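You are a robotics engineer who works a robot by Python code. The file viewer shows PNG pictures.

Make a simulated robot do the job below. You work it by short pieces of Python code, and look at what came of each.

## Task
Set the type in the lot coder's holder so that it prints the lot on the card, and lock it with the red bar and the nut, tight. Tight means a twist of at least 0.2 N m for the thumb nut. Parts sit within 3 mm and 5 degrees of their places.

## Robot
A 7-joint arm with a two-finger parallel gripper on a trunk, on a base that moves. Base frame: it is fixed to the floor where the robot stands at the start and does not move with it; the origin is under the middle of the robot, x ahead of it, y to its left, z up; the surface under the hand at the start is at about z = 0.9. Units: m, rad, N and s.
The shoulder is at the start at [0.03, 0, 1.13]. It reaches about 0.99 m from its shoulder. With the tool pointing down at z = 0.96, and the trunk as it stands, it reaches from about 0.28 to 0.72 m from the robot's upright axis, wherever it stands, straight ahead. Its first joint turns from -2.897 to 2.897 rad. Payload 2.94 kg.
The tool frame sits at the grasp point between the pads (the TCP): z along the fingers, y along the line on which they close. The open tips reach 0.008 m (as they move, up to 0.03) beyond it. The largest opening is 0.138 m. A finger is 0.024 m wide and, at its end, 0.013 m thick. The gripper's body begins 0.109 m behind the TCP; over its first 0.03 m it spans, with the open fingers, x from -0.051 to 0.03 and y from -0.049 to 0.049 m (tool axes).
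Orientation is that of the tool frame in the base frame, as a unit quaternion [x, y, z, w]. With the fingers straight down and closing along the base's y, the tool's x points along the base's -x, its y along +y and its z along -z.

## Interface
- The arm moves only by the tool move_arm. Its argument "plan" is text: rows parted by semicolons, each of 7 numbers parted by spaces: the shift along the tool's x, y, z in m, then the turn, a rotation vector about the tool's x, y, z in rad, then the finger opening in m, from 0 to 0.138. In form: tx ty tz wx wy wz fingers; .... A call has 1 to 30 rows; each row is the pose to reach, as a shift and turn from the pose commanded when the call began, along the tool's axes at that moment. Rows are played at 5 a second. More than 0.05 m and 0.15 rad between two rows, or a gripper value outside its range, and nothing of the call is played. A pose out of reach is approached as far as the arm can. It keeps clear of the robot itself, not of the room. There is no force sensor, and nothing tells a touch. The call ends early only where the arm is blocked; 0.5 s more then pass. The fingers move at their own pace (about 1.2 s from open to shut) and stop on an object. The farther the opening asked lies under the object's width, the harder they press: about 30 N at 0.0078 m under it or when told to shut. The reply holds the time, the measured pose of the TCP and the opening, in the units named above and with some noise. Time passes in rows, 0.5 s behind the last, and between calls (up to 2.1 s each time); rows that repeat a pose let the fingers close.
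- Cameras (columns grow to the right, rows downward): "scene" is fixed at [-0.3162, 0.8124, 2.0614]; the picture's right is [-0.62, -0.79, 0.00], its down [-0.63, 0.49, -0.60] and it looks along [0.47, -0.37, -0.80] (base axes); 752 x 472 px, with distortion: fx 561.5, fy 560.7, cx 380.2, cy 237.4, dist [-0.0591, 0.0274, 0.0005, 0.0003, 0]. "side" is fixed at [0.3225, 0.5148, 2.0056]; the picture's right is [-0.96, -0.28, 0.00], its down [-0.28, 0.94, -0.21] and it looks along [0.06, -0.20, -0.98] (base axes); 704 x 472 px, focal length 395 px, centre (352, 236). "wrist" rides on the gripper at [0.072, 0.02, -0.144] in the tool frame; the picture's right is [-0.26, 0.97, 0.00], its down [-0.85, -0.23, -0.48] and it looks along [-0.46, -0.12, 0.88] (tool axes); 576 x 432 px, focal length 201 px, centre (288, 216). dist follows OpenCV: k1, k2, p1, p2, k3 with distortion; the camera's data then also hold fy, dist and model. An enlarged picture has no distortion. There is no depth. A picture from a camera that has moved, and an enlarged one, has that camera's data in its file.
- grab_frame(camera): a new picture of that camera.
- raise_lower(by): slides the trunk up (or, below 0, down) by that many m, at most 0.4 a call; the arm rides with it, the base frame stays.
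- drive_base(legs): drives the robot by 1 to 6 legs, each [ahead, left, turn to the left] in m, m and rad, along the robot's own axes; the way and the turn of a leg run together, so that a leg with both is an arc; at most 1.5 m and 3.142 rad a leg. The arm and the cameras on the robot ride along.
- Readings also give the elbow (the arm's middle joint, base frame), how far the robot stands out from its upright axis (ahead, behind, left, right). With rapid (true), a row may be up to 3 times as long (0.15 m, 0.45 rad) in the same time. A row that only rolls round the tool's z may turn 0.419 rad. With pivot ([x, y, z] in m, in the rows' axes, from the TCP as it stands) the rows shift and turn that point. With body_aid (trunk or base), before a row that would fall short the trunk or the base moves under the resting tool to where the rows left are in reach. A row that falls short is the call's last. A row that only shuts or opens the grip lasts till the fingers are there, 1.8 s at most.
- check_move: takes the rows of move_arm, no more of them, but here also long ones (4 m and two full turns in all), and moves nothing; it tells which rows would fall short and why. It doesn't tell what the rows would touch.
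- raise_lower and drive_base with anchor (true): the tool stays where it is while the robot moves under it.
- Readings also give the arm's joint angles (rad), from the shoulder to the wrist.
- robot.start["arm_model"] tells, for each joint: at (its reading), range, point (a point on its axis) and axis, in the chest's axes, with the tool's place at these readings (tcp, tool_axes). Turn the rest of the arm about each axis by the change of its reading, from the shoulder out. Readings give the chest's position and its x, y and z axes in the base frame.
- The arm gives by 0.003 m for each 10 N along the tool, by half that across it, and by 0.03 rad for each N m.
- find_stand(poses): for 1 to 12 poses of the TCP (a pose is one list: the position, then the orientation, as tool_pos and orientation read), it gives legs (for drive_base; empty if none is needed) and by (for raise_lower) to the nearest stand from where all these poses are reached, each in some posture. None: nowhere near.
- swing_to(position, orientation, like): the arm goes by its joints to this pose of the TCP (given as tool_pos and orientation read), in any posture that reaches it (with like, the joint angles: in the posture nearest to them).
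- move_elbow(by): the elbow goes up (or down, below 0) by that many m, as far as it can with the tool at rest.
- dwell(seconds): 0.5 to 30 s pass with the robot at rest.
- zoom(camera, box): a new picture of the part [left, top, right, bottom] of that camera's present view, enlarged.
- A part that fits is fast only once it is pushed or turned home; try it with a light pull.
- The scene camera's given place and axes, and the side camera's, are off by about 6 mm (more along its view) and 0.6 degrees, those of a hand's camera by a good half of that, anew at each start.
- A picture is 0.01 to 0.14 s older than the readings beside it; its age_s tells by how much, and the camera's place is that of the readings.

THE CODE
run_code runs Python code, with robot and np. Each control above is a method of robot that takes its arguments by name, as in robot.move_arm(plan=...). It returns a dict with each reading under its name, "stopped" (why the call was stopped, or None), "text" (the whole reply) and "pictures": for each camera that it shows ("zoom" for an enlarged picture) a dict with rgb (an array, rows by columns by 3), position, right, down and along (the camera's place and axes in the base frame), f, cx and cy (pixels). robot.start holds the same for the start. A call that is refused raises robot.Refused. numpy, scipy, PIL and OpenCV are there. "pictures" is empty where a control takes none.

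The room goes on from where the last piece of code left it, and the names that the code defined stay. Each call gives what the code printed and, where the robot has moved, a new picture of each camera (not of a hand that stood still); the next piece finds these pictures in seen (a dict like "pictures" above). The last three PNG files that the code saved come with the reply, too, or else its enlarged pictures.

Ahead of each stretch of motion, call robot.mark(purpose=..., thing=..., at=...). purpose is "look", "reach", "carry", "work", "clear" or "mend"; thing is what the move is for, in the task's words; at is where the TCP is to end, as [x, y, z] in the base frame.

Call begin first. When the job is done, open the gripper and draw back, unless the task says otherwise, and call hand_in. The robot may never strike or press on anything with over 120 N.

Request:
begin()

```text
The code runs in /workdir/runs/start0.
t: 0.0
tool_pos: [0.4516, -0.0742, 1.2368]
orientation: [0.0, 1.0, 0.0, 0.0]
opening: 0.1381
joint angles: [-0.152, 0.129, -0.368, 1.475, 0.047, 1.545, -0.215]
elbow: [0.1092, -0.0015, 1.4844]
trunk travel left (down, up): [-0.35, 0.104]
robot x, y, heading: [-0.0012, -0.001, 0.003]
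stands out: [0.503, 0.283, 0.29, 0.283]
chest position: [0.0005, -0.0003, 1.1295]
chest axes: [[1.0, 0.0, 0.0], [0.0, 1.0, 0.0], [0.0, 0.0, 1.0]]
at 0 s; pictures: scene, wrist, side
```

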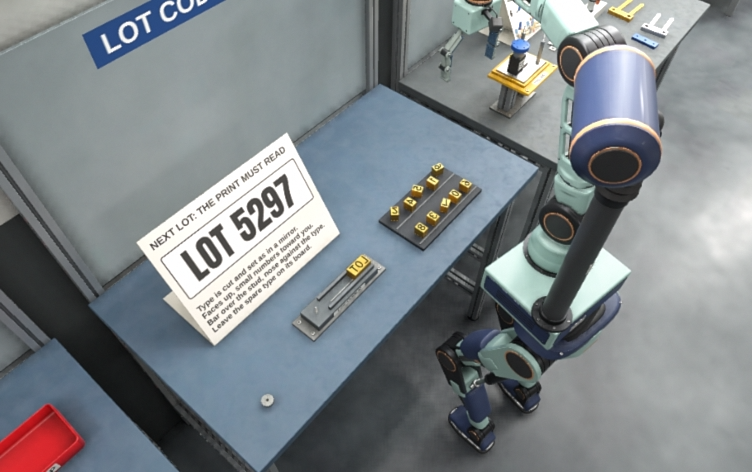

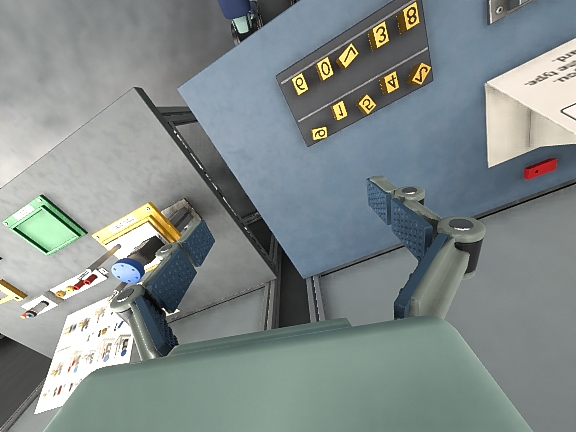

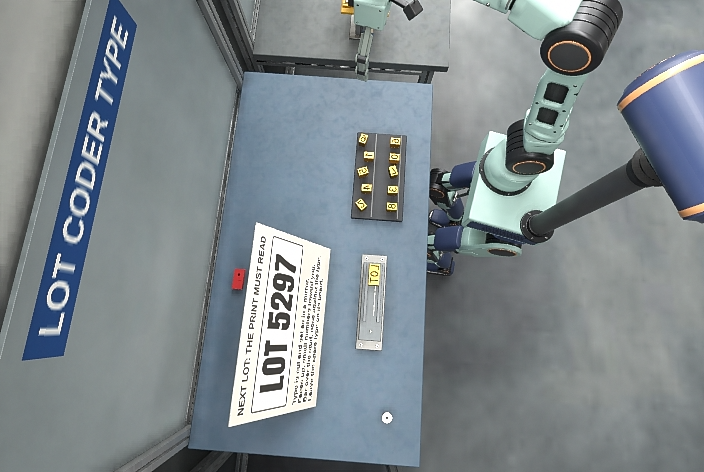

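```python
import numpy as np, cv2
from PIL import Image
print(robot.start.keys())
print(robot.start['arm_model'])
for k,v in robot.start['pictures'].items():
    print(k,{a:(b if a!='rgb' else b.shape) for a,b in v.items()})
def save(p,name):
    Image.fromarray(p['rgb'] if isinstance(p,dict) else p).save(name)
Z={}
r=robot.zoom(camera='scene',box=[130,120,350,350]); Z['card']=r['pictures']['zoom']; print({a:(b if a!='rgb' else b.shape) for a,b in Z['card'].items()})
r=robot.zoom(camera='scene',box=[280,240,400,350]); Z['sc_h']=r['pictures']['zoom']
r=robot.zoom(camera='scene',box=[370,150,490,260]); Z['sc_b']=r['pictures']['zoom']
```

```text
dict_keys(['stopped', 'text', 't', 'tool_pos', 'orientation', 'opening', 'joint angles', 'elbow', 'trunk travel left (down, up)', 'robot x, y, heading', 'stands out', 'chest position', 'chest axes', 'pictures', 'arm_model'])
{'at': [-0.15184, 0.12933, -0.36879, 1.47533, 0.04643, 1.54549, -0.21537], 'range': [[-2.86234, 2.86234], [-1.46608, 2.05949], [-2.56563, 2.56563], [0.03491, 2.56563], [-2.86234, 2.86234], [-2.00713, 2.00713], [-3.00197, 3.00197]], 'point': [[0.03, 0.0, -0.14], [0.03, 0.0, 0.0], [0.0438, 0.0021, 0.1071], [0.1091, -0.0004, 0.3529], [0.2196, -0.0229, 0.3842], [0.4521, -0.0738, 0.3782], [0.4521, -0.0738, 0.3082]], 'axis': [[0.0, 0.0, -1.0], [-0.1512, 0.9885, 0.0], [0.1276, 0.0195, 0.9916], [0.2123, 0.9761, -0.0465], [0.9766, -0.2136, -0.0253], [0.2137, 0.9769, -0.0001], [0.0, -0.0001, -1.0]], 'slides': [False, False, False, False, False, False, False], 'tcp': [0.4521, -0.0738, 0.1062], 'tool_axes': [[-1.0, -0.0001, 0.0], [-0.0001, 1.0, -0.0001], [0.0, -0.0001, -1.0]]}
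scene {'position': array([-0.3162,  0.8124,  2.0614]), 'right': array([-0.6155, -0.7881,  0.    ]), 'down': array([-0.6289,  0.4911, -0.6027]), 'along': array([ 0.475 , -0.371 , -0.7979]), 'f': 561.5, 'cx': 380.2, 'cy': 237.4, 'fy': 560.7, 'dist': array([-0.0591,  0.0274,  0.0005,  0.0003,  0.    ]), 'model': 'radial', 'age_s': 0.046, 'rgb': (472, 752, 3)}
wrist {'position': array([ 0.3794, -0.0535,  1.3806]), 'right': array([ 0.2618,  0.9651, -0.0015]), 'down': array([ 0.8482, -0.2294,  0.4776]), 'along': array([ 0.4605, -0.1263, -0.8787]), 'f': 201.4, 'cx': 288.0, 'cy': 216.0, 'age_s': 0.024, 'rgb': (432, 576, 3)}
side {'position': array([0.3225, 0.5148, 2.0056]), 'right': array([-0.959 , -0.2833,  0.    ]), 'down': array([-0.2768,  0.9371, -0.2128]), 'along': array([ 0.0603, -0.2041, -0.9771]), 'f': 394.7, 'cx': 352.0, 'cy': 236.0, 'age_s': 0.023, 'rgb': (472, 704, 3)}
{'position': array([-0.3162,  0.8124,  2.0614]), 'right': array([-0.6155, -0.7881,  0.    ]), 'down': array([-0.6289,  0.4911, -0.6027]), 'along': array([ 0.475 , -0.371 , -0.7979]), 'f': 1134.6, 'cx': 662.7, 'cy': 240.8, 'age_s': 0.046, 'rgb': (472, 752, 3)}
at 0 s; pictures: 002_zoom.png, 003_zoom.png, 004_zoom.png
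```

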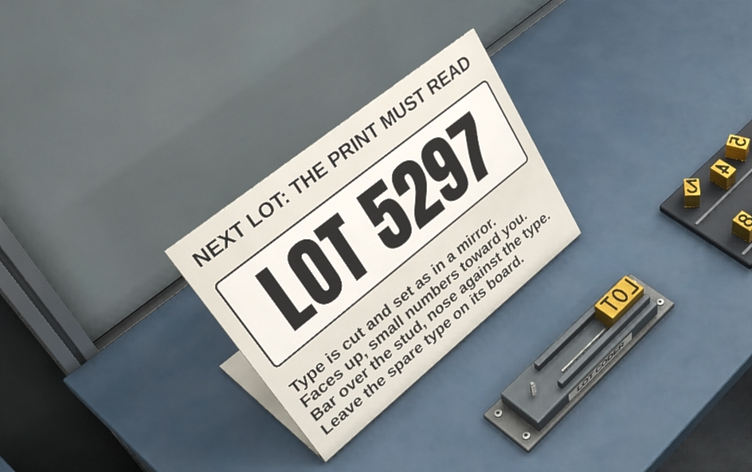

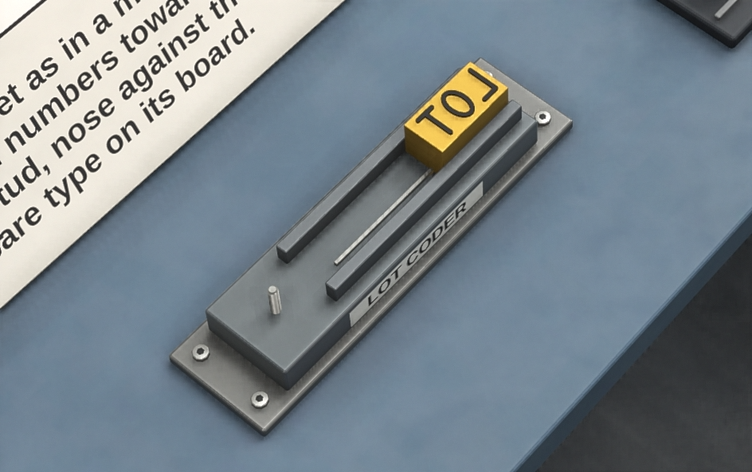

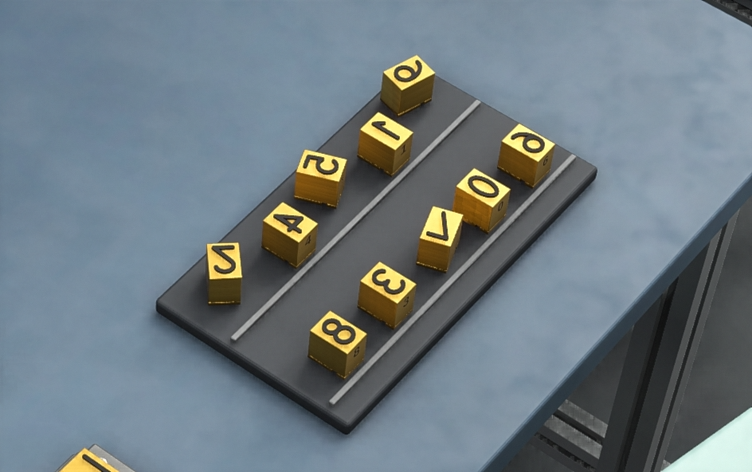

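```python
def zoom(cam,box,name=None):
    r=robot.zoom(camera=cam,box=box); p=r['pictures']['zoom']
    if name: Z[name]=p
    return p
zoom('side',[320,125,440,225],'si_b')
zoom('side',[320,250,430,355],'si_h')
zoom('side',[200,250,280,305],'si_bar')
```

```text
at 0 s; pictures: 005_zoom.png, 006_zoom.png, 007_zoom.png
```

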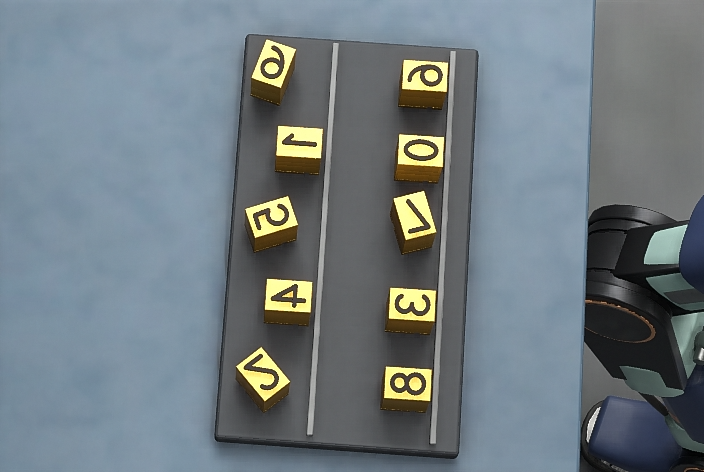

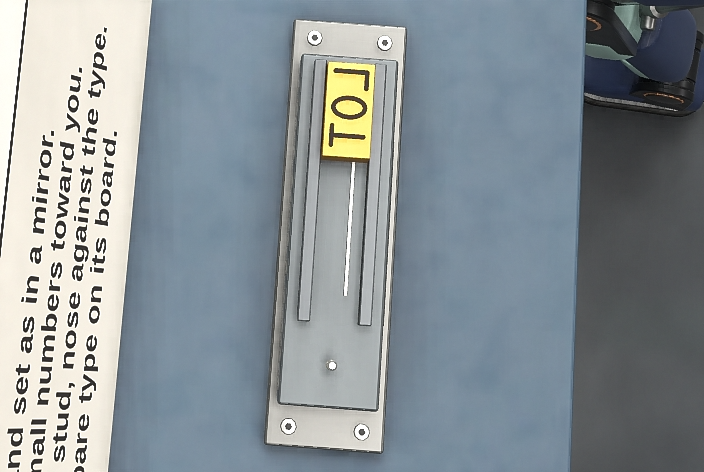

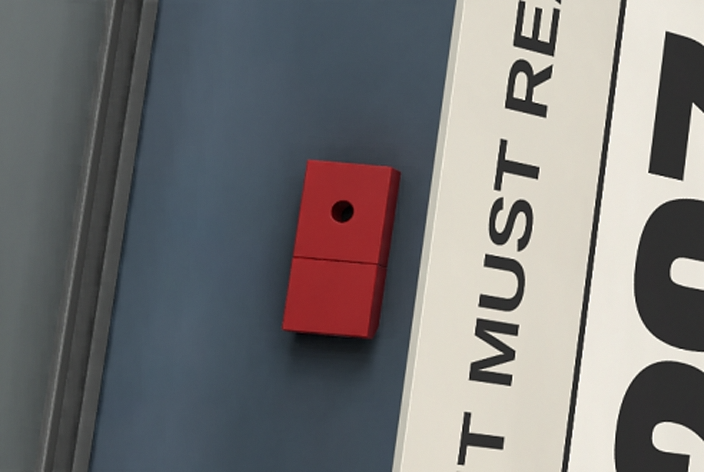

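```python
zoom('scene',[380,185,445,240],'sc_b1')
zoom('scene',[410,155,480,215],'sc_b2')
zoom('wrist',[270,0,440,150],'wr_b')
```

```text
at 0 s; pictures: 008_zoom.png, 009_zoom.png, 010_zoom.png
```

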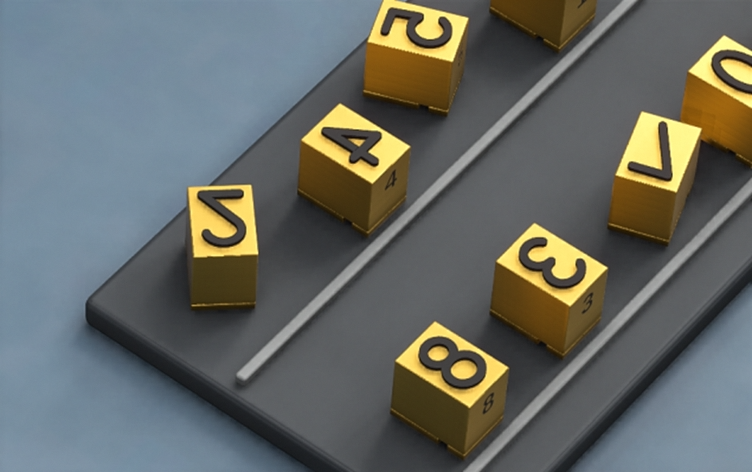

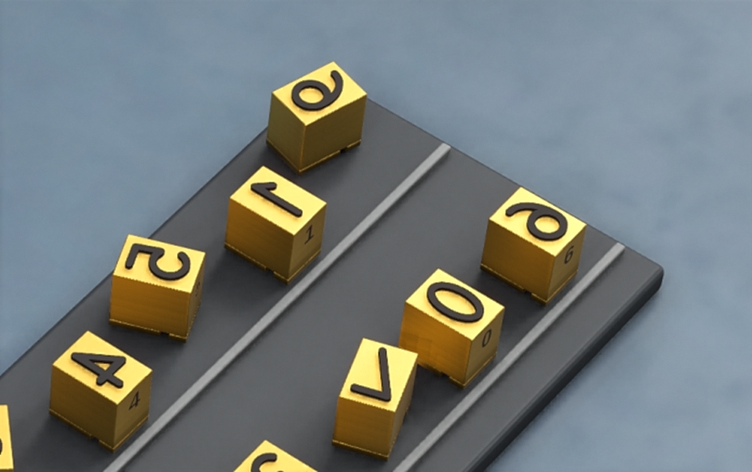

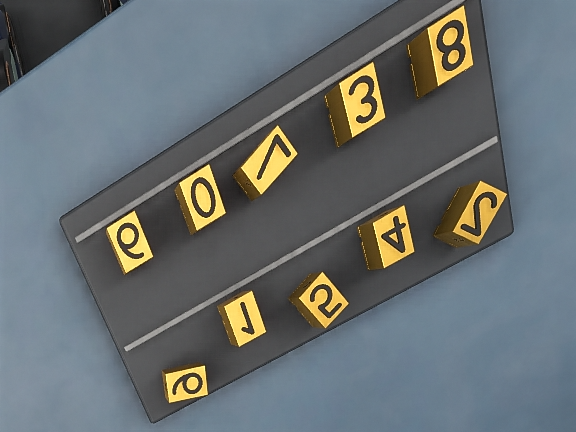

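```python
def ray(p,u,v):
    f=p['f']; fy=p.get('fy',f)
    x=(u-p['cx'])/f; y=(v-p['cy'])/fy
    if 'dist' in p:
        K=np.array([[f,0,p['cx']],[0,fy,p['cy']],[0,0,1.]])
        x,y=cv2.undistortPoints(np.array([[[u,v]]],float),K,np.array(p['dist'],float))[0,0]
    d=np.array(p['right'])*x+np.array(p['down'])*y+np.array(p['along'])
    return np.array(p['position'],float),d/np.linalg.norm(d)
def onz(p,u,v,z):
    o,d=ray(p,u,v); return o+d*(z-o[2])/d[2]
def proj(p,X):
    X=np.atleast_2d(np.array(X,float))-np.array(p['position'])
    M=np.array([p['right'],p['down'],p['along']],float)
    c=X@np.linalg.inv(M)
    x=c[:,0]/c[:,2]; y=c[:,1]/c[:,2]
    if 'dist' in p:
        k1,k2,p1,p2,k3=p['dist']; r2=x*x+y*y; g=1+k1*r2+k2*r2**2+k3*r2**3
        x,y=x*g+2*p1*x*y+p2*(r2+2*x*x), y*g+p1*(r2+2*y*y)+2*p2*x*y
    return np.stack([p['cx']+p['f']*x,p['cy']+p.get('fy',p['f'])*y],1)
def tri(*obs):
    A=np.zeros((3,3));b=np.zeros(3);rs=[]
    for p,u,v in obs:
        o,d=ray(p,u,v); M=np.eye(3)-np.outer(d,d); A+=M;b+=M@o; rs.append((o,M))
    X=np.linalg.solve(A,b)
    return X,[round(float(np.linalg.norm(M@(X-o))),4) for o,M in rs]
np.set_printoptions(precision=4,suppress=True)
# type top centres: side zoom, scene zoom, wrist zoom
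T={'9':((273,63),(408,71),(188,383)),'1':((299,143),(386,130),(246,317)),'5':((271,217),(322,164),(325,301)),'4':((289,295),(290,221),(395,234)),'2':((262,373),(224,259),(482,209)),
'6':((425,75),(527,141),(132,240)),'0':((421,150),(482,186),(203,197)),'7':((413,215),(441,225),(273,157)),'3':((412,303),(388,281),(364,100)),'8':((408,382),(338,330),(453,44))}
for k,(a,b,c) in T.items():
    print(k,tri((Z['si_b'],*a),(Z['sc_b'],*b)),tri((Z['si_b'],*a),(Z['wr_b'],*c)),tri((Z['sc_b'],*b),(Z['wr_b'],*c)))
for a,b in [((332,365),(272,290)),((288,426),(201,352)),((362,432),(260,399)),((385,42),(543,118)),((349,110),(456,103))]:
    print(tri((Z['si_h'],*a),(Z['sc_h'],*b)))
zoom('scene',[385,195,425,225],'sc_25')
zoom('scene',[420,155,460,185],'sc_9')
zoom('wrist',[350,55,440,122],'wr_25')
```

```text
9 (array([0.44  , 0.0145, 0.9509]), [0.0061, 0.0061]) (array([ 0.4419, -0.0019,  0.9302]), [0.0014, 0.0014]) (array([0.4496, 0.0022, 0.9281]), [0.007, 0.007])
1 (array([0.4104, 0.0595, 0.95  ]), [0.0057, 0.0057]) (array([0.4113, 0.0446, 0.9291]), [0.001, 0.001]) (array([0.4182, 0.0487, 0.929 ]), [0.0071, 0.0071])
5 (array([0.4136, 0.1097, 0.9492]), [0.0056, 0.0056]) (array([0.4149, 0.0971, 0.9314]), [0.0017, 0.0017]) (array([0.4218, 0.1012, 0.9294]), [0.0059, 0.0059])
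4 (array([0.3899, 0.1545, 0.9488]), [0.0063, 0.0063]) (array([0.3893, 0.1429, 0.9332]), [0.0006, 0.0006]) (array([0.3958, 0.1481, 0.9308]), [0.0069, 0.0069])
2 (array([0.3919, 0.2049, 0.9474]), [0.0061, 0.0061]) (array([0.3906, 0.1953, 0.935 ]), [0.0001, 0.0001]) (array([0.3963, 0.2009, 0.9323]), [0.0065, 0.0065])
6 (array([ 0.3488, -0.0044,  0.9503]), [0.006, 0.006]) (array([ 0.3479, -0.0209,  0.9297]), [0.0006, 0.0006]) (array([ 0.3546, -0.0161,  0.9317]), [0.0077, 0.0077])
0 (array([0.3384, 0.0434, 0.9501]), [0.006, 0.006]) (array([0.3374, 0.0278, 0.929 ]), [0.0007, 0.0007]) (array([0.3442, 0.0324, 0.9309]), [0.0077, 0.0077])
7 (array([0.332 , 0.0833, 0.9471]), [0.0055, 0.0055]) (array([0.3301, 0.072 , 0.9332]), [0.0001, 0.0001]) (array([0.3354, 0.0763, 0.9328]), [0.0069, 0.0069])
3 (array([0.3182, 0.1379, 0.9474]), [0.0061, 0.0061]) (array([0.3166, 0.1268, 0.9331]), [0.0007, 0.0007]) (array([0.3224, 0.1316, 0.9317]), [0.0067, 0.0067])
8 (array([0.3077, 0.1861, 0.9479]), [0.0062, 0.0062]) (array([0.3056, 0.176 , 0.9349]), [0.0004, 0.0004]) (array([0.3111, 0.1812, 0.9332]), [0.0068, 0.0068])
(array([0.2725, 0.5297, 0.9547]), [0.0067, 0.0067])
(array([0.2859, 0.5713, 0.9141]), [0.0066, 0.0066])
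(array([0.2428, 0.562 , 0.9146]), [0.0065, 0.0065])
(array([0.2922, 0.3331, 0.9158]), [0.0065, 0.0065])
(array([0.3031, 0.3861, 0.9659]), [0.006, 0.006])
at 0 s; pictures: 011_zoom.png, 012_zoom.png, 013_zoom.png
```

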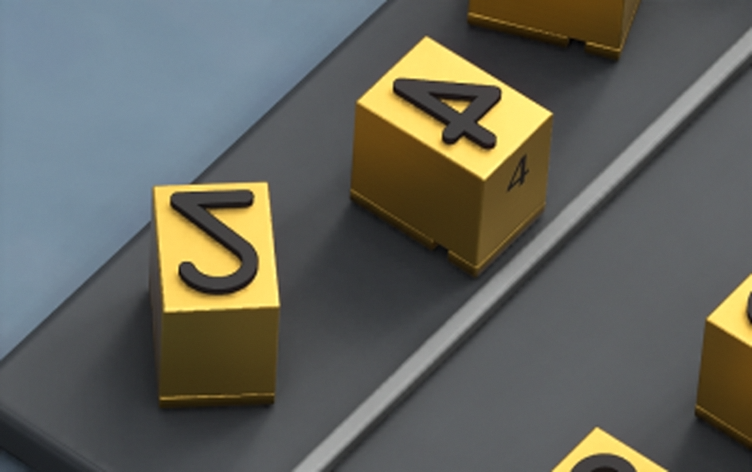

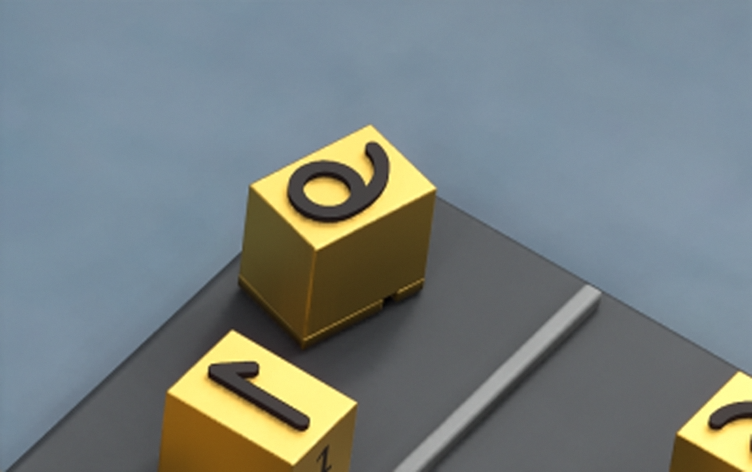

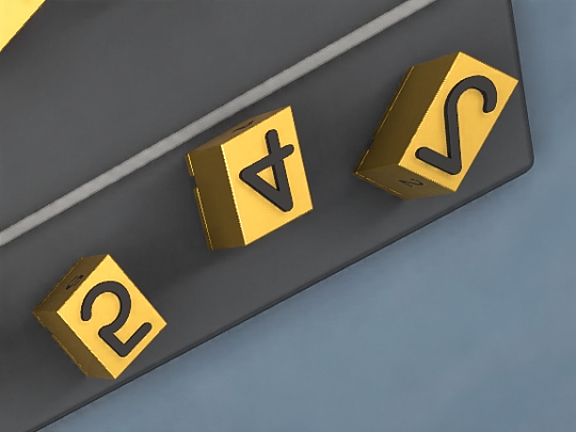

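```python
zoom('wrist',[500,140,576,197],'wr_bar')
zoom('scene',[247,388,287,413],'sc_nut')
zoom('scene',[290,285,360,345],'sc_stud')
```

```text
at 0 s; pictures: 014_zoom.png, 015_zoom.png, 016_zoom.png
```

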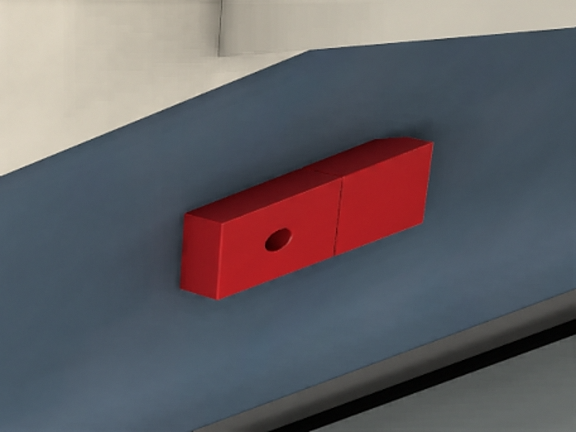

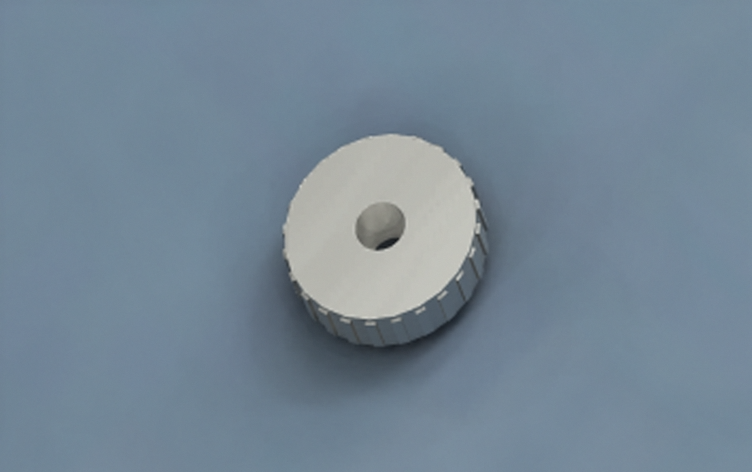

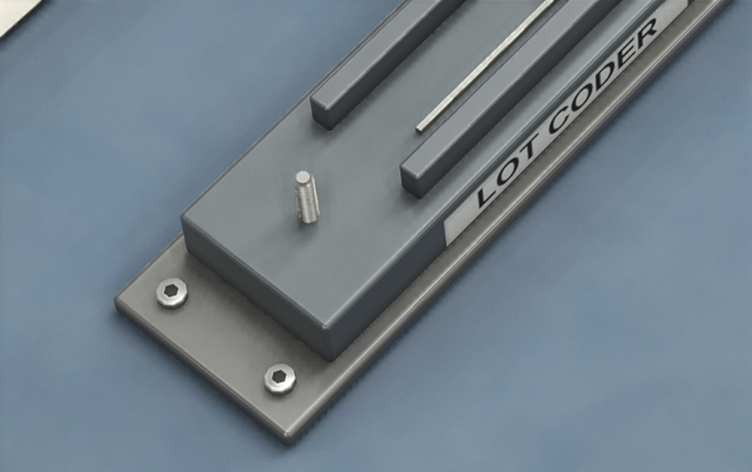

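```python
zoom('side',[357,398,417,438],'si_nut')
zoom('side',[335,250,410,300],'si_h1')
zoom('side',[335,303,410,353],'si_h2')
```

```text
at 0 s; pictures: 017_zoom.png, 018_zoom.png, 019_zoom.png
```

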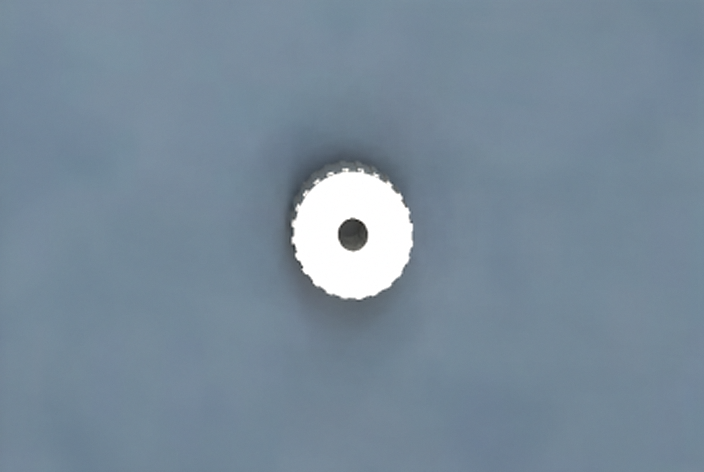

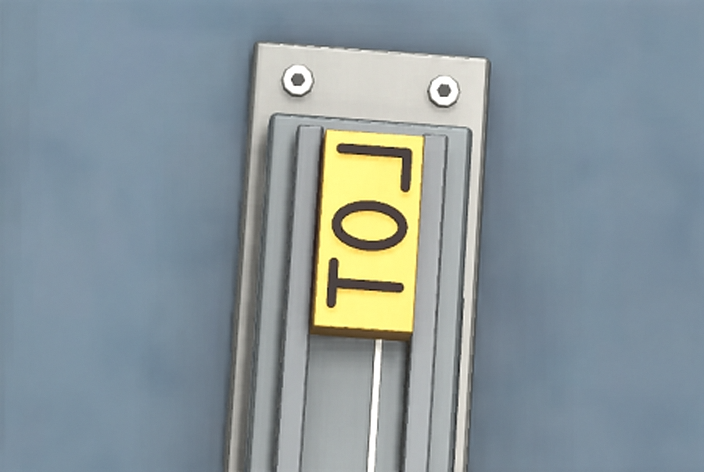

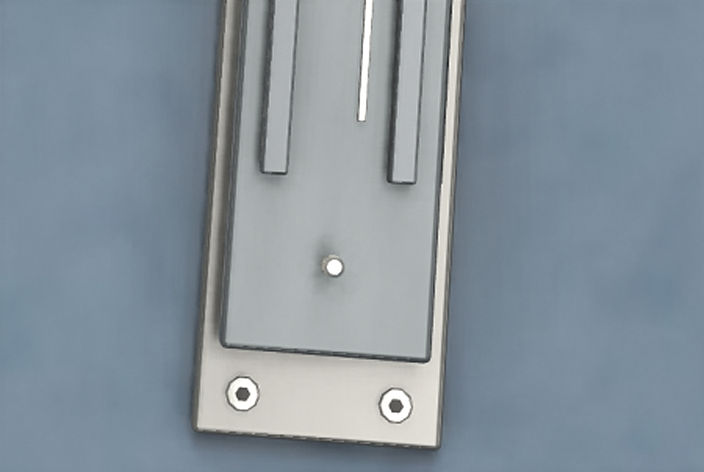

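```python
from scipy.spatial.transform import Rotation as Rot
from scipy.optimize import least_squares
S0=robot.start['pictures']
for k in S0: Z[k+'0']=S0[k]
for n,p in Z.items():
    pos=np.array(p['position'])
    p['cam']='scene' if abs(pos[0]+0.3162)<1e-3 else 'side' if abs(pos[2]-2.0056)<1e-3 else 'wrist'
CAL={c:np.zeros(6) for c in ['scene','side','wrist']}
def camM(p):
    M=np.array([p['right'],p['down'],p['along']],float).T
    U,_,Vt=np.linalg.svd(M); return U@Vt
def corr(p,cal=None):
    c=(cal or CAL)[p['cam']]; M=camM(p); q=dict(p)
    q['position']=np.array(p['position'])+M@c[:3]
    M2=M@Rot.from_rotvec(c[3:]).as_matrix()
    q['right'],q['down'],q['along']=M2.T
    return q
OBS={}
def add(name,*obs,s=1.0):
    OBS.setdefault(name,[]).extend([(n,u,v,s) for n,u,v in obs])
for k,(a,b,c) in T.items(): add('t'+k,('si_b',*a),('sc_b',*b),('wr_b',*c),s=2)
add('scrLB',('si_h2',242,393),('sc_stud',172,292))
add('scrLF',('si_h2',396,405),('sc_stud',280,378))
add('scrRF',('si_h1',444,91),('sc_h',543,118))
add('stud',('si_h2',334,267),('sc_stud',303,177))
add('nut',('si_nut',353,235),('sc_nut',380,226))
add('barhole',('si_bar',342,210),('wr_bar',278,239))
add('bar1',('si_bar',308,160),('wr_bar',218,299),s=1.5)
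add('bar2',('si_bar',391,166),('wr_bar',221,222),s=1.5)
add('bar3',('si_bar',369,337),('wr_bar',433,142),s=1.5)
add('bar4',('si_bar',283,329),('wr_bar',424,223),s=1.5)
add('tabBR',('scene0',381,85),('side0',245,72),('wrist0',304,278),s=1.5)
add('tabFR',('scene0',536,167),('side0',431,84),('wrist0',178,89),s=1.5)
add('tabBL',('scene0',89,303),('side0',189,447),s=1.5)
add('tabFL',('scene0',262,472),('side0',419,467),s=2.5)
add('cardTR',('card',473,29),('side0',257,223),s=1.5)
add('cardTL',('card',165,251),('side0',229,427),s=1.5)
add('cardFR',('card',581,234),('side0',331,249),('wrist0',486,83),s=1.5)
add('cardFL',('card',327,461),('side0',316,406),s=1.5)
def BA(extra=None,verbose=True):
    global CAL,PT
    names=list(OBS); cams=['scene','side','wrist']
    X0=[tri(*[(corr(Z[n]),u,v) for n,u,v,s in OBS[k]])[0] for k in names]
    sig={'scene':[.004,.004,.008,.007,.007,.007],'side':[.004,.004,.008,.007,.007,.007],'wrist':[.0025,.0025,.004,.004,.004,.004]}
    def un(x):
        return {c:x[6*i:6*i+6] for i,c in enumerate(cams)},{k:x[18+3*i:21+3*i] for i,k in enumerate(names)}
    def res(x):
        cal,P=un(x); r=[cal[c]/sig[c] for c in cams]; cc={}
        for k in names:
            for n,u,v,s in OBS[k]:
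                if n not in cc: cc[n]=corr(Z[n],cal)
                r.append((proj(cc[n],P[k])[0]-[u,v])/s)
        if extra: r.append(np.array(extra(P,cal)))
        return np.concatenate(r)
    o=least_squares(res,np.concatenate([CAL[c] for c in cams]+X0),x_scale=1e-3)
    CAL,PT=un(o.x)
    if verbose:
        print('cost',o.cost,len(o.fun)-len(o.x)); print(CAL)
        for k in names: print(k,PT[k],[np.round(proj(corr(Z[n]),PT[k])[0]-[u,v],1).tolist() for n,u,v,s in OBS[k]])
def ex(P,cal):
    zs=np.array([P['t'+k][2] for k in T]); zt=np.array([P[k][2] for k in ['tabBR','tabFR','tabBL','tabFL']]); zb=np.array([P[k][2] for k in ['bar1','bar2','bar3','bar4','barhole']])
    return list((zs-zs.mean())/0.0005)+list((zt-zt.mean())/0.002)+list((zb-zb.mean())/0.0005)+[(zt.mean()-0.9)/0.005,(P['scrLB'][2]-P['scrRF'][2])/0.0003,(P['scrLF'][2]-P['scrRF'][2])/0.0003]
BA(ex)
```

```text
cost 8.688055800394672 76
{'scene': array([ 0.002 ,  0.0004,  0.0006,  0.002 ,  0.0088, -0.0026]), 'side': array([-0.0011, -0.001 , -0.0047,  0.0024, -0.0005,  0.    ]), 'wrist': array([ 0.0007, -0.0003,  0.0009, -0.0008, -0.0001,  0.0005])}
t9 [ 0.4427 -0.0024  0.9389] [[-0.3, -0.1], [0.3, 0.2], [0.1, -0.1]]
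t1 [0.4123 0.0436 0.9388] [[0.2, -1.1], [-0.0, 0.1], [1.0, -0.2]]
t5 [0.4158 0.0951 0.9388] [[-0.4, -1.3], [-1.0, -0.4], [0.1, -1.5]]
t4 [0.3909 0.141  0.9388] [[0.0, 0.1], [0.6, 0.1], [0.5, 0.4]]
t2 [0.3921 0.1931 0.9389] [[1.2, 0.7], [-0.1, 0.5], [-0.2, 1.3]]
t6 [ 0.3499 -0.0211  0.9389] [[-0.7, 0.3], [0.5, 0.3], [-0.3, -0.0]]
t0 [0.3395 0.0271 0.9388] [[-0.9, -0.8], [0.7, -0.1], [0.8, -0.7]]
t7 [0.3317 0.0702 0.9389] [[1.1, 0.6], [-0.9, 0.3], [-0.8, 0.7]]
t3 [0.3186 0.1248 0.9388] [[-0.6, -0.1], [-0.2, -0.8], [-0.2, -0.9]]
t8 [0.3076 0.1739 0.9389] [[-0.3, 0.5], [0.3, 0.3], [-0.4, 0.1]]
scrLB [0.2851 0.5636 0.9086] [[0.1, 0.1], [-0.0, -0.2]]
scrLF [0.2419 0.5543 0.9086] [[-0.2, 0.1], [0.2, 0.1]]
scrRF [0.2915 0.3235 0.9086] [[0.1, -0.1], [-0.4, 0.1]]
stud [0.2714 0.522  0.9503] [[-0.0, 0.0], [0.0, -0.0]]
nut [0.1689 0.7198 0.9113] [[0.0, -0.0], [-0.0, 0.0]]
barhole [0.6645 0.4781 0.9108] [[0.6, 0.5], [-0.1, 0.7]]
bar1 [0.681  0.4658 0.9107] [[-0.0, -0.1], [0.0, -0.0]]
bar2 [0.6541 0.4599 0.9105] [[0.8, 0.0], [0.4, 0.9]]
bar3 [0.6427 0.5141 0.9107] [[-1.2, -0.9], [0.1, -1.3]]
bar4 [0.67   0.5198 0.9109] [[-0.8, -0.0], [-0.4, -0.9]]
tabBR [ 0.867  -0.1332  0.9001] [[-0.7, -0.8], [0.7, 0.4], [-0.4, 0.0]]
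tabFR [ 0.2925 -0.2588  0.9003] [[1.0, -0.3], [0.3, 0.3], [0.6, 0.3]]
tabBL [0.6398 0.9341 0.9004] [[0.5, 0.5], [-0.6, -0.0]]
tabFL [0.0549 0.8076 0.9001] [[-1.5, -0.3], [1.7, -1.0]]
cardTR [0.5864 0.3682 1.1652] [[0.1, -0.0], [-0.1, 0.1]]
cardTL [0.5008 0.7777 1.1651] [[0.1, 0.0], [-0.1, 0.1]]
cardFR [0.4416 0.3356 0.9013] [[-0.2, -0.4], [-0.6, 0.2], [-0.5, -0.9]]
cardFL [0.3541 0.7458 0.903 ] [[-0.1, 0.0], [0.1, -0.1]]
at 0 s; pictures: none, as the robot has not moved
```

```python
zoom('scene',[400,200,700,472],'sc_rob')
zoom('side',[330,0,630,200],'si_arm')
zoom('scene',[400,0,600,125],'sc_hand')
```

```text
at 0 s; pictures: 020_zoom.png, 021_zoom.png, 022_zoom.png
```

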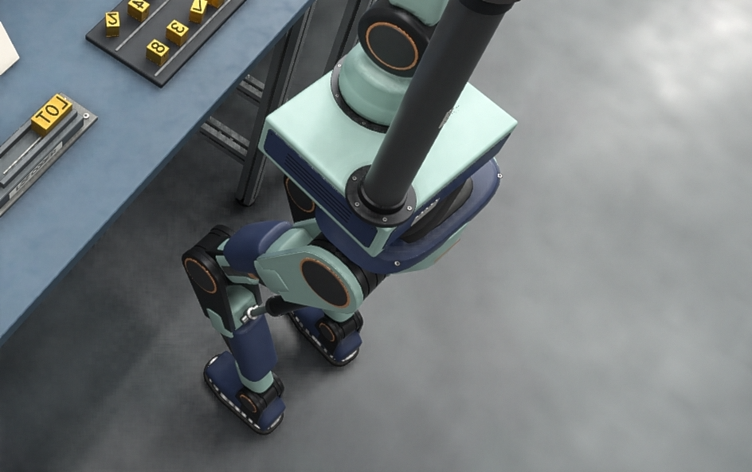

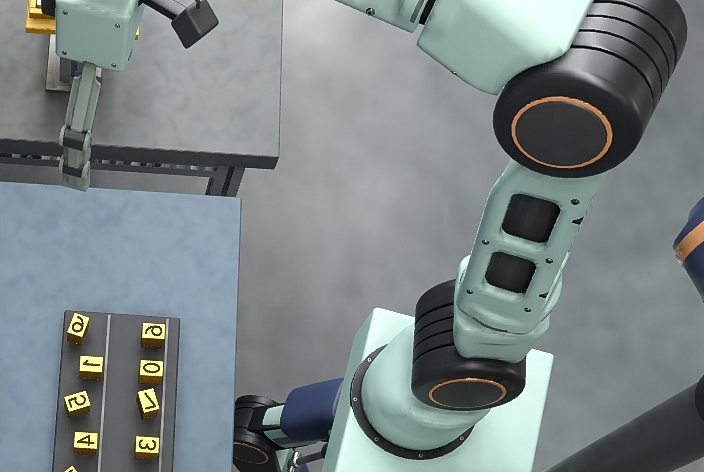

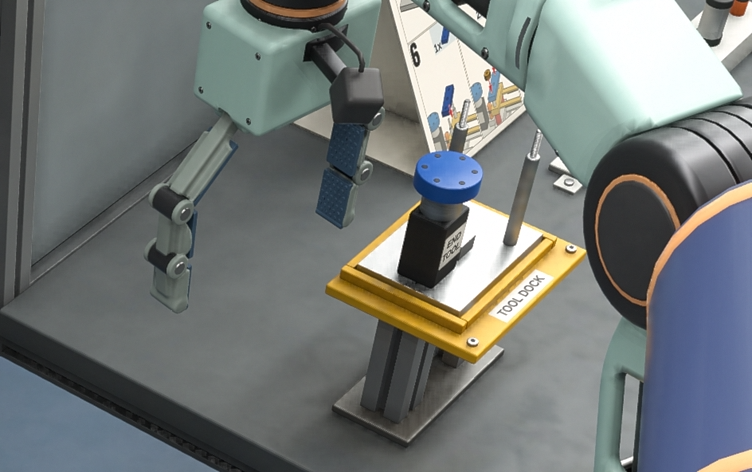

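```python
zoom('scene',[330,30,450,120],'sc_wallR')
zoom('wrist',[400,40,576,260],'wr_card')
zoom('side',[170,0,330,110],'si_wallR')
```

```text
at 0 s; pictures: 023_zoom.png, 024_zoom.png, 025_zoom.png
```

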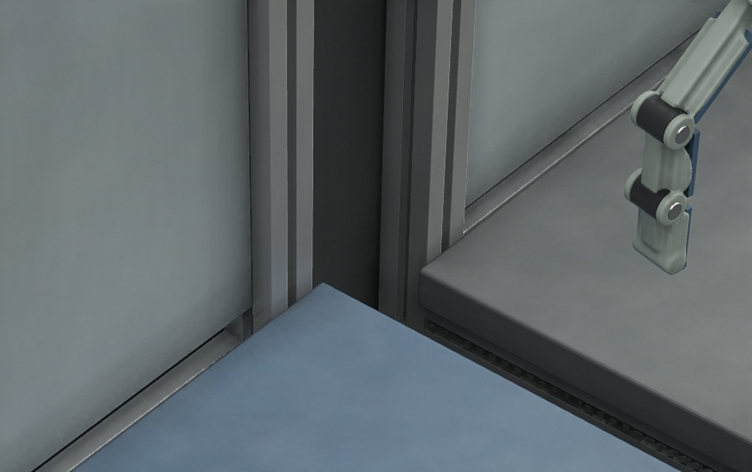

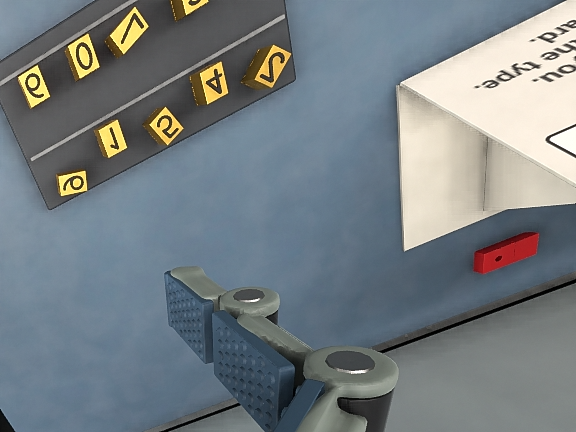

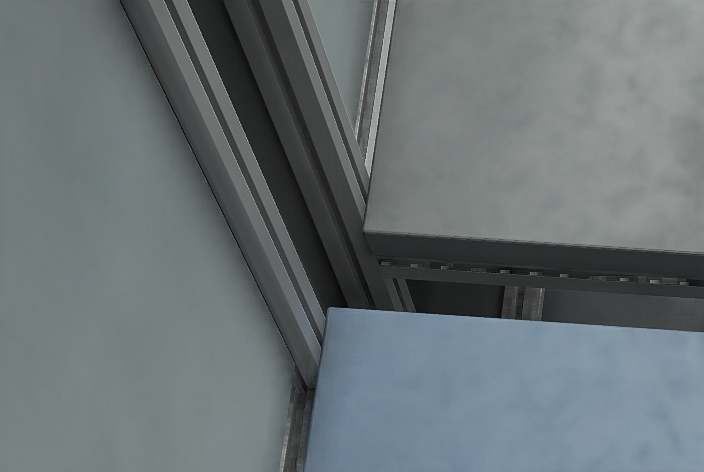

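```python
d=PT['scrLF']-PT['scrRF']; TH=np.arctan2(-d[0],d[1]); print('holder angle',np.degrees(TH))
d=PT['tabBL']-PT['tabBR']; print('table angle',np.degrees(np.arctan2(-d[0],d[1])))
N=np.array([np.cos(TH),np.sin(TH),0]); U=np.array([-np.sin(TH),np.cos(TH),0]); UP=np.array([0,0,1.])
def ab(P): P=np.array(P); return np.array([P@N,P@U,P[2]])
def xyz(a,b,z): return a*N+b*U+z*UP
for k in PT: print(k,ab(PT[k]))
C=lambda n: corr(Z[n])
print('card rear foot R',ab(onz(C('wr_card'),404,250,0.9)),'L',ab(onz(C('card'),220,366,0.9)))
print('wall foot',ab(onz(C('sc_wallR'),130,415,0.89)),ab(onz(C('wr_card'),480,333,0.89)), ab(onz(C('si_wallR'),285,420,0.89)))
# wall panel plane from the sign
print('sign',[ab(tri((C('scene0'),*a),(C('side0'),*b))[0]) for a,b in [((83,35),(23,360)),((97,69),(63,356))]])
print('box corners',[ (tri((C('sc_rob'),*a),(C('side0'),*b))) for a,b in [((266,118),(466,226)),((517,122),(565,151))]])
print('knee',tri((C('sc_rob'),200,275),(C('side0'),437,190)))
AM=robot.start['arm_model']
q0=np.array(AM['at']); JP=np.array(AM['point']); JA=np.array(AM['axis']); JA/=np.linalg.norm(JA,axis=1)[:,None]; RNG=np.array(AM['range'])
def fk(q):
    Rm=np.eye(3); t=np.zeros(3); pts=[]
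    for i in range(7):
        pts.append(Rm@JP[i]+t)
        Ri=Rot.from_rotvec(JA[i]*(q[i]-q0[i])).as_matrix()
        t=Rm@(JP[i]-Ri@JP[i])+t; Rm=Rm@Ri
    return Rm@np.array(AM['tcp'])+t, Rm@np.array(AM['tool_axes']).T, np.array(pts)
for q4 in [0.035,0.2,0.4,0.6,0.8]:
    p,Rm,pts=fk([0,0,0,q4,0,0,0]); print(q4,np.linalg.norm(pts[5]-pts[1]),pts[3],pts[5])
print(fk([0,0,0,np.pi/2,0,np.pi/2,0]))
```

```text
holder angle 12.142456832669911
table angle 12.01440939712927
t9 [ 0.4322 -0.0955  0.9389]
t1 [ 0.4123 -0.0441  0.9388]
t5 [0.4265 0.0055 0.9388]
t4 [0.4118 0.0556 0.9388]
t2 [0.424  0.1063 0.9389]
t6 [ 0.3376 -0.0942  0.9389]
t0 [ 0.3377 -0.0449  0.9388]
t7 [ 0.339  -0.0011  0.9389]
t3 [0.3377 0.055  0.9388]
t8 [0.3373 0.1053 0.9389]
scrLB [0.3972 0.491  0.9086]
scrLF [0.353  0.491  0.9086]
scrRF [0.353  0.255  0.9086]
stud [0.3752 0.4532 0.9503]
nut [0.3165 0.6682 0.9113]
barhole [0.7502 0.3277 0.9108]
bar1 [0.7637 0.3121 0.9107]
bar2 [0.7362 0.312  0.9105]
bar3 [0.7365 0.3674 0.9107]
bar4 [0.7643 0.3672 0.9109]
tabBR [ 0.8196 -0.3126  0.9001]
tabFR [ 0.2315 -0.3145  0.9003]
tabBL [0.822  0.7786 0.9004]
tabFL [0.2236 0.778  0.9001]
cardTR [0.6507 0.2367 1.1652]
cardTL [0.6532 0.655  1.1651]
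cardFR [0.5023 0.2352 0.9013]
cardFL [0.503  0.6546 0.903 ]
Traceback (most recent call last):
  File "code10", line 9, in <module>
    print('card rear foot R',ab(onz(C('wr_card'),404,250,0.9)),'L',ab(onz(C('card'),220,366,0.9)))
                                    ~^^^^^^^^^^^
  File "code10", line 8, in <lambda>
    C=lambda n: corr(Z[n])
                ~~~~^^^^^^
  File "code7", line 14, in corr
    c=(cal or CAL)[p['cam']]; M=camM(p); q=dict(p)
                   ~^^^^^^^
KeyError: 'cam'
at 0 s; pictures: none, as the robot has not moved
```

```python
def tag(p):
    pos=np.array(p['position'])
    p['cam']='scene' if abs(pos[0]+0.3162)<1e-3 else 'side' if abs(pos[2]-2.0056)<1e-3 else 'wrist'
    return p
for p in Z.values(): tag(p)
def zoom(cam,box,name=None):
    r=robot.zoom(camera=cam,box=[float(x) for x in box]); p=tag(r['pictures']['zoom'])
    if name: Z[name]=p
    return p
print('card rear foot R',ab(onz(C('wr_card'),404,250,0.9)),'L',ab(onz(C('card'),220,366,0.9)))
print('wall foot',ab(onz(C('sc_wallR'),130,415,0.89)),ab(onz(C('wr_card'),480,333,0.89)), ab(onz(C('si_wallR'),285,420,0.89)))
print('sign',[(ab(tri((C('scene0'),*a),(C('side0'),*b))[0]),tri((C('scene0'),*a),(C('side0'),*b))[1]) for a,b in [((83,35),(23,360)),((97,69),(63,356))]])
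print('box corners',[ (tri((C('sc_rob'),*a),(C('side0'),*b))) for a,b in [((266,118),(466,226)),((517,122),(565,151))]])
AM=robot.start['arm_model']
q0=np.array(AM['at']); JP=np.array(AM['point']); JA=np.array(AM['axis']); JA/=np.linalg.norm(JA,axis=1)[:,None]; RNG=np.array(AM['range'])
def fk(q):
    Rm=np.eye(3); t=np.zeros(3); pts=[]
    for i in range(7):
        pts.append(Rm@JP[i]+t)
        Ri=Rot.from_rotvec(JA[i]*(q[i]-q0[i])).as_matrix()
        t=Rm@(JP[i]-Ri@JP[i])+t; Rm=Rm@Ri
    return Rm@np.array(AM['tcp'])+t, Rm@np.array(AM['tool_axes']).T, np.array(pts)
for q4 in [0.035,0.2,0.4,0.6,0.8]:
    p,Rm,pts=fk([0,0,0,q4,0,0,0]); print(q4,np.linalg.norm(pts[5]-pts[1]),pts[3],pts[5])
print(fk([0,0,0,np.pi/2,0,np.pi/2,0]))
```

```text
card rear foot R [0.694  0.2351 0.9   ] L [0.6963 0.6545 0.9   ]
wall foot [ 0.8384 -0.1472  0.89  ] [0.877  0.3317 0.89  ] [ 0.8468 -0.227   0.89  ]
sign [(array([0.8384, 0.513 , 1.4868]), [0.0, 0.0]), (array([0.8406, 0.5143, 1.4129]), [0.0005, 0.0005])]
box corners [(array([0.0991, 0.177 , 0.9883]), [0.0105, 0.0105]), (array([-0.1162, -0.1069,  0.979 ]), [0.0004, 0.0004])]
0.035 0.7111304459900141 [ 0.0643 -0.      0.36  ] [ 0.0424 -0.      0.711 ]
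0.2 0.713327998556992 [ 0.0643 -0.      0.36  ] [ 0.1003 -0.      0.7099]
0.4 0.7094886434717024 [ 0.0643 -0.      0.36  ] [ 0.1691 -0.      0.6957]
0.6 0.698561733761575 [ 0.0643 -0.      0.36  ] [ 0.2337 -0.      0.6682]
0.8 0.6806565157225593 [ 0.0643 -0.      0.36  ] [ 0.2915 -0.      0.6284]
(array([ 0.4143, -0.    ,  0.1222]), array([[-1.    , -0.    , -0.0001],
       [-0.    ,  1.    ,  0.    ],
       [ 0.0001,  0.    , -1.    ]]), array([[ 0.03  ,  0.    , -0.14  ],
       [ 0.03  ,  0.    , -0.    ],
       [ 0.03  , -0.    ,  0.108 ],
       [ 0.0643, -0.    ,  0.36  ],
       [ 0.1762,  0.    ,  0.3942],
       [ 0.4143, -0.    ,  0.3942],
       [ 0.4143, -0.    ,  0.3242]]))
at 0 s; pictures: none, as the robot has not moved
```

```python
from scipy.ndimage import map_coordinates, gaussian_filter
from PIL import ImageDraw
BASE={'scene':(752,472),'side':(704,472),'wrist':(576,432)}
def cur(cam):
    return tag(robot.grab_frame(camera=cam)['pictures'][cam])
def zat(cam,P,k=6,name=None,base=None):
    b=base or cur(cam); u,v=proj(corr(b),P)[0]; W,H=BASE[cam]; w,h=W/k/2,H/k/2
    u=min(max(u,w),W-w); v=min(max(v,h),H-h)
    return zoom(cam,[round(u-w),round(v-h),round(u+w),round(v+h)],name)
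def edgepts(p,P0,P1,rad=6,n=12,trim=0.15,cal=None,mode=None):
    c=corr(p,cal); 
    if 'f32' not in p: p['f32']=gaussian_filter(p['rgb'].astype(float),(0.8,0.8,0))
    im=p['f32']; ts=np.linspace(trim,1-trim,n)
    X=np.array([P0+(P1-P0)*t for t in ts]); uv=proj(c,X); e=uv[-1]-uv[0]; L=np.linalg.norm(e)
    if L<4: return []
    e/=L; nn=np.array([-e[1],e[0]]); s=np.arange(-rad,rad+.01,0.25); out=[]
    for q in uv:
        if not(rad+3<q[0]<im.shape[1]-rad-3 and rad+3<q[1]<im.shape[0]-rad-3): continue
        pr=0
        for k in (-1,0,1):
            xy=q+e*k+s[:,None]*nn
            pr=pr+np.stack([map_coordinates(im[...,ch],[xy[:,1]-.5,xy[:,0]-.5],order=1) for ch in range(3)],1)/3
        g=np.linalg.norm(np.gradient(pr,axis=0),axis=1)*4
        i=int(np.argmax(g))
        if g[i]<4 or i<2 or i>len(s)-3: continue
        j=slice(max(i-4,0),i+5); w=np.clip(g[j]-0.5*g[i],0,None)
        out.append(q+nn*(w@s[j])/w.sum())
    return out
def boxc(a,b,phi,L,W,z1,z0):
    e=np.cos(phi)*N+np.sin(phi)*U; f=np.cross(UP,e); c=xyz(a,b,0)
    xy=[c+e*L/2*i+f*W/2*j for i,j in [(1,1),(-1,1),(-1,-1),(1,-1)]]
    return np.array([p+UP*z1 for p in xy]+[p+UP*z0 for p in xy])
def visedges(Cn,pos,bottom=False):
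    E=[(i,(i+1)%4) for i in range(4)]; ce=Cn.mean(0); vis=[]
    for i in range(4):
        m=(Cn[i]+Cn[(i+1)%4]+Cn[i+4]+Cn[(i+1)%4+4])/4; nrm=(m-ce)/np.linalg.norm(m-ce); d=(pos-m)/np.linalg.norm(pos-m)
        vis.append(nrm@d>0)
    for i in range(4):
        if vis[i]!=vis[i-1]: E.append((i,i+4))
        if bottom and vis[i]: E.append((i+4,(i+1)%4+4))
    return E
def linedist(c,P0,P1,pts):
    a,b=proj(c,[P0,P1]); e=(b-a)/np.linalg.norm(b-a); return (np.array(pts)-a)@np.array([-e[1],e[0]])
def draw(p,segs,pts=None,scale=1,cal=None,col=(255,0,255)):
    im=Image.fromarray(p['rgb']); 
    if scale!=1: im=im.resize((im.width*scale,im.height*scale),Image.BICUBIC)
    d=ImageDraw.Draw(im); c=corr(p,cal)
    for P0,P1 in segs:
        a,b=proj(c,[P0,P1])*scale-.5; d.line([tuple(a),tuple(b)],fill=col,width=1)
    for q in (pts if pts is not None else []):
        q=np.array(q)*scale-.5; d.ellipse([q[0]-1.5,q[1]-1.5,q[0]+1.5,q[1]+1.5],outline=(0,255,0))
    return im
for k,cs in {'9':[(265,39),(296,48),(281,88),(251,79)],'5':[(245,208),(289,195),(298,226),(253,239)],'2':[(260,347),(291,379),(266,399),(236,367)],'7':[(390,199),(421,190),(436,231),(404,240)],'4':[(266,279),(312,280),(311,311),(265,310)]}.items():
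    P=np.array([ab(onz(C('si_b'),*c,0.9380)) for c in cs]); e=np.roll(P,-1,0)-P
    print(k,P.mean(0),np.linalg.norm(e,axis=1),np.degrees(np.arctan2(e[:,1],e[:,0])))
```

```text
9 [ 0.4319 -0.0956  0.938 ] [0.0203 0.0286 0.0196 0.0284] [ 166.7736   74.8022  -13.68   -103.8127]
5 [0.426 0.006 0.938] [0.0283 0.0209 0.0288 0.0207] [-158.2606  109.1328   21.3101  -72.2033]
2 [0.4239 0.1056 0.938 ] [0.0273 0.0195 0.0268 0.0192] [ 136.9782   43.9311  -43.8038 -134.7277]
7 [ 0.3398 -0.0019  0.938 ] [0.02   0.028  0.0205 0.0278] [-158.6101  112.0577   20.8038  -68.9319]
4 [0.4121 0.0553 0.938 ] [0.0279 0.0198 0.0278 0.0198] [-177.0059   91.9566    2.9996  -87.7393]
at 0 s; pictures: none, as the robot has not moved
```

```python
PC={k:[*ab(PT['t'+k])[:2],0.0] for k in T}
for k,f in {'9':76,'5':20,'2':135,'7':111}.items(): PC[k][2]=np.radians(f)
DIM=np.array([0.028,0.020,0.938,0.910])
B0={c:tag(S0[c]) for c in S0}
VW={k:[] for k in T}
for k in T:
    for cam in ['scene','side','wrist']:
        n=f'p{k}_{cam}0'; zat(cam,xyz(PC[k][0],PC[k][1],0.93),6,n,B0[cam]); VW[k].append(n)
def fit_types(rad,keys,fitcal=False):
    global DIM,CAL
    ob=[]
    for k in keys:
        Cn=boxc(*PC[k],*DIM)
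        for n in VW[k]:
            for i,j in visedges(Cn,C(n)['position']):
                pts=edgepts(Z[n],Cn[i],Cn[j],rad=rad,n=8,trim=0.2)
                if len(pts)>3: ob.append((k,n,i,j,np.array(pts)))
    def res(x):
        r=[]; cc={}; Cs={k:boxc(*x[3+3*m:6+3*m],*x[:3],DIM[3]) for m,k in enumerate(keys)}
        for k,n,i,j,pts in ob:
            if n not in cc: cc[n]=C(n)
            r.append(linedist(cc[n],Cs[k][i],Cs[k][j],pts))
        return np.concatenate(r)
    o=least_squares(res,np.concatenate([DIM[:3]]+[PC[k] for k in keys]),loss='soft_l1',f_scale=0.5,x_scale=1e-3)
    DIM[:3]=o.x[:3]
    for m,k in enumerate(keys): PC[k]=list(o.x[3+3*m:6+3*m])
    print('med',np.median(abs(o.fun)),DIM); return ob
ob=fit_types(4,list(T)); ob=fit_types(2.5,list(T))
for k in T: print(k,np.round(PC[k][:2],4),round(np.degrees(PC[k][2]),1))
ims=[]
for k in '5297':
    row=[]
    for n in VW[k]:
        Cn=boxc(*PC[k],*DIM); im=draw(Z[n],[(Cn[i],Cn[j]) for i,j in visedges(Cn,C(n)['position'],True)],scale=2)
        u,v=proj(C(n),Cn.mean(0))[0]*2; row.append(np.array(im.crop((int(u-150),int(v-150),int(u+150),int(v+150)))))
    ims.append(np.vstack(row))
save(np.hstack(ims),'fit.png')
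```

```text
med 0.5353670117097042 [0.0277 0.0197 0.937  0.91  ]
med 0.4275943239773833 [0.0277 0.0197 0.9369 0.91  ]
9 [ 0.4318 -0.0962] 74.5
1 [ 0.4122 -0.0452] 0.1
5 [0.4262 0.0049] 21.3
4 [0.4122 0.0551] 0.0
2 [0.4242 0.1061] 132.6
6 [ 0.3372 -0.095 ] -2.5
0 [ 0.3377 -0.0454] 0.4
7 [ 0.3389 -0.0021] 111.1
3 [0.3375 0.055 ] 0.7
8 [0.3373 0.1051] 0.6
at 0 s; pictures: fit.png
```

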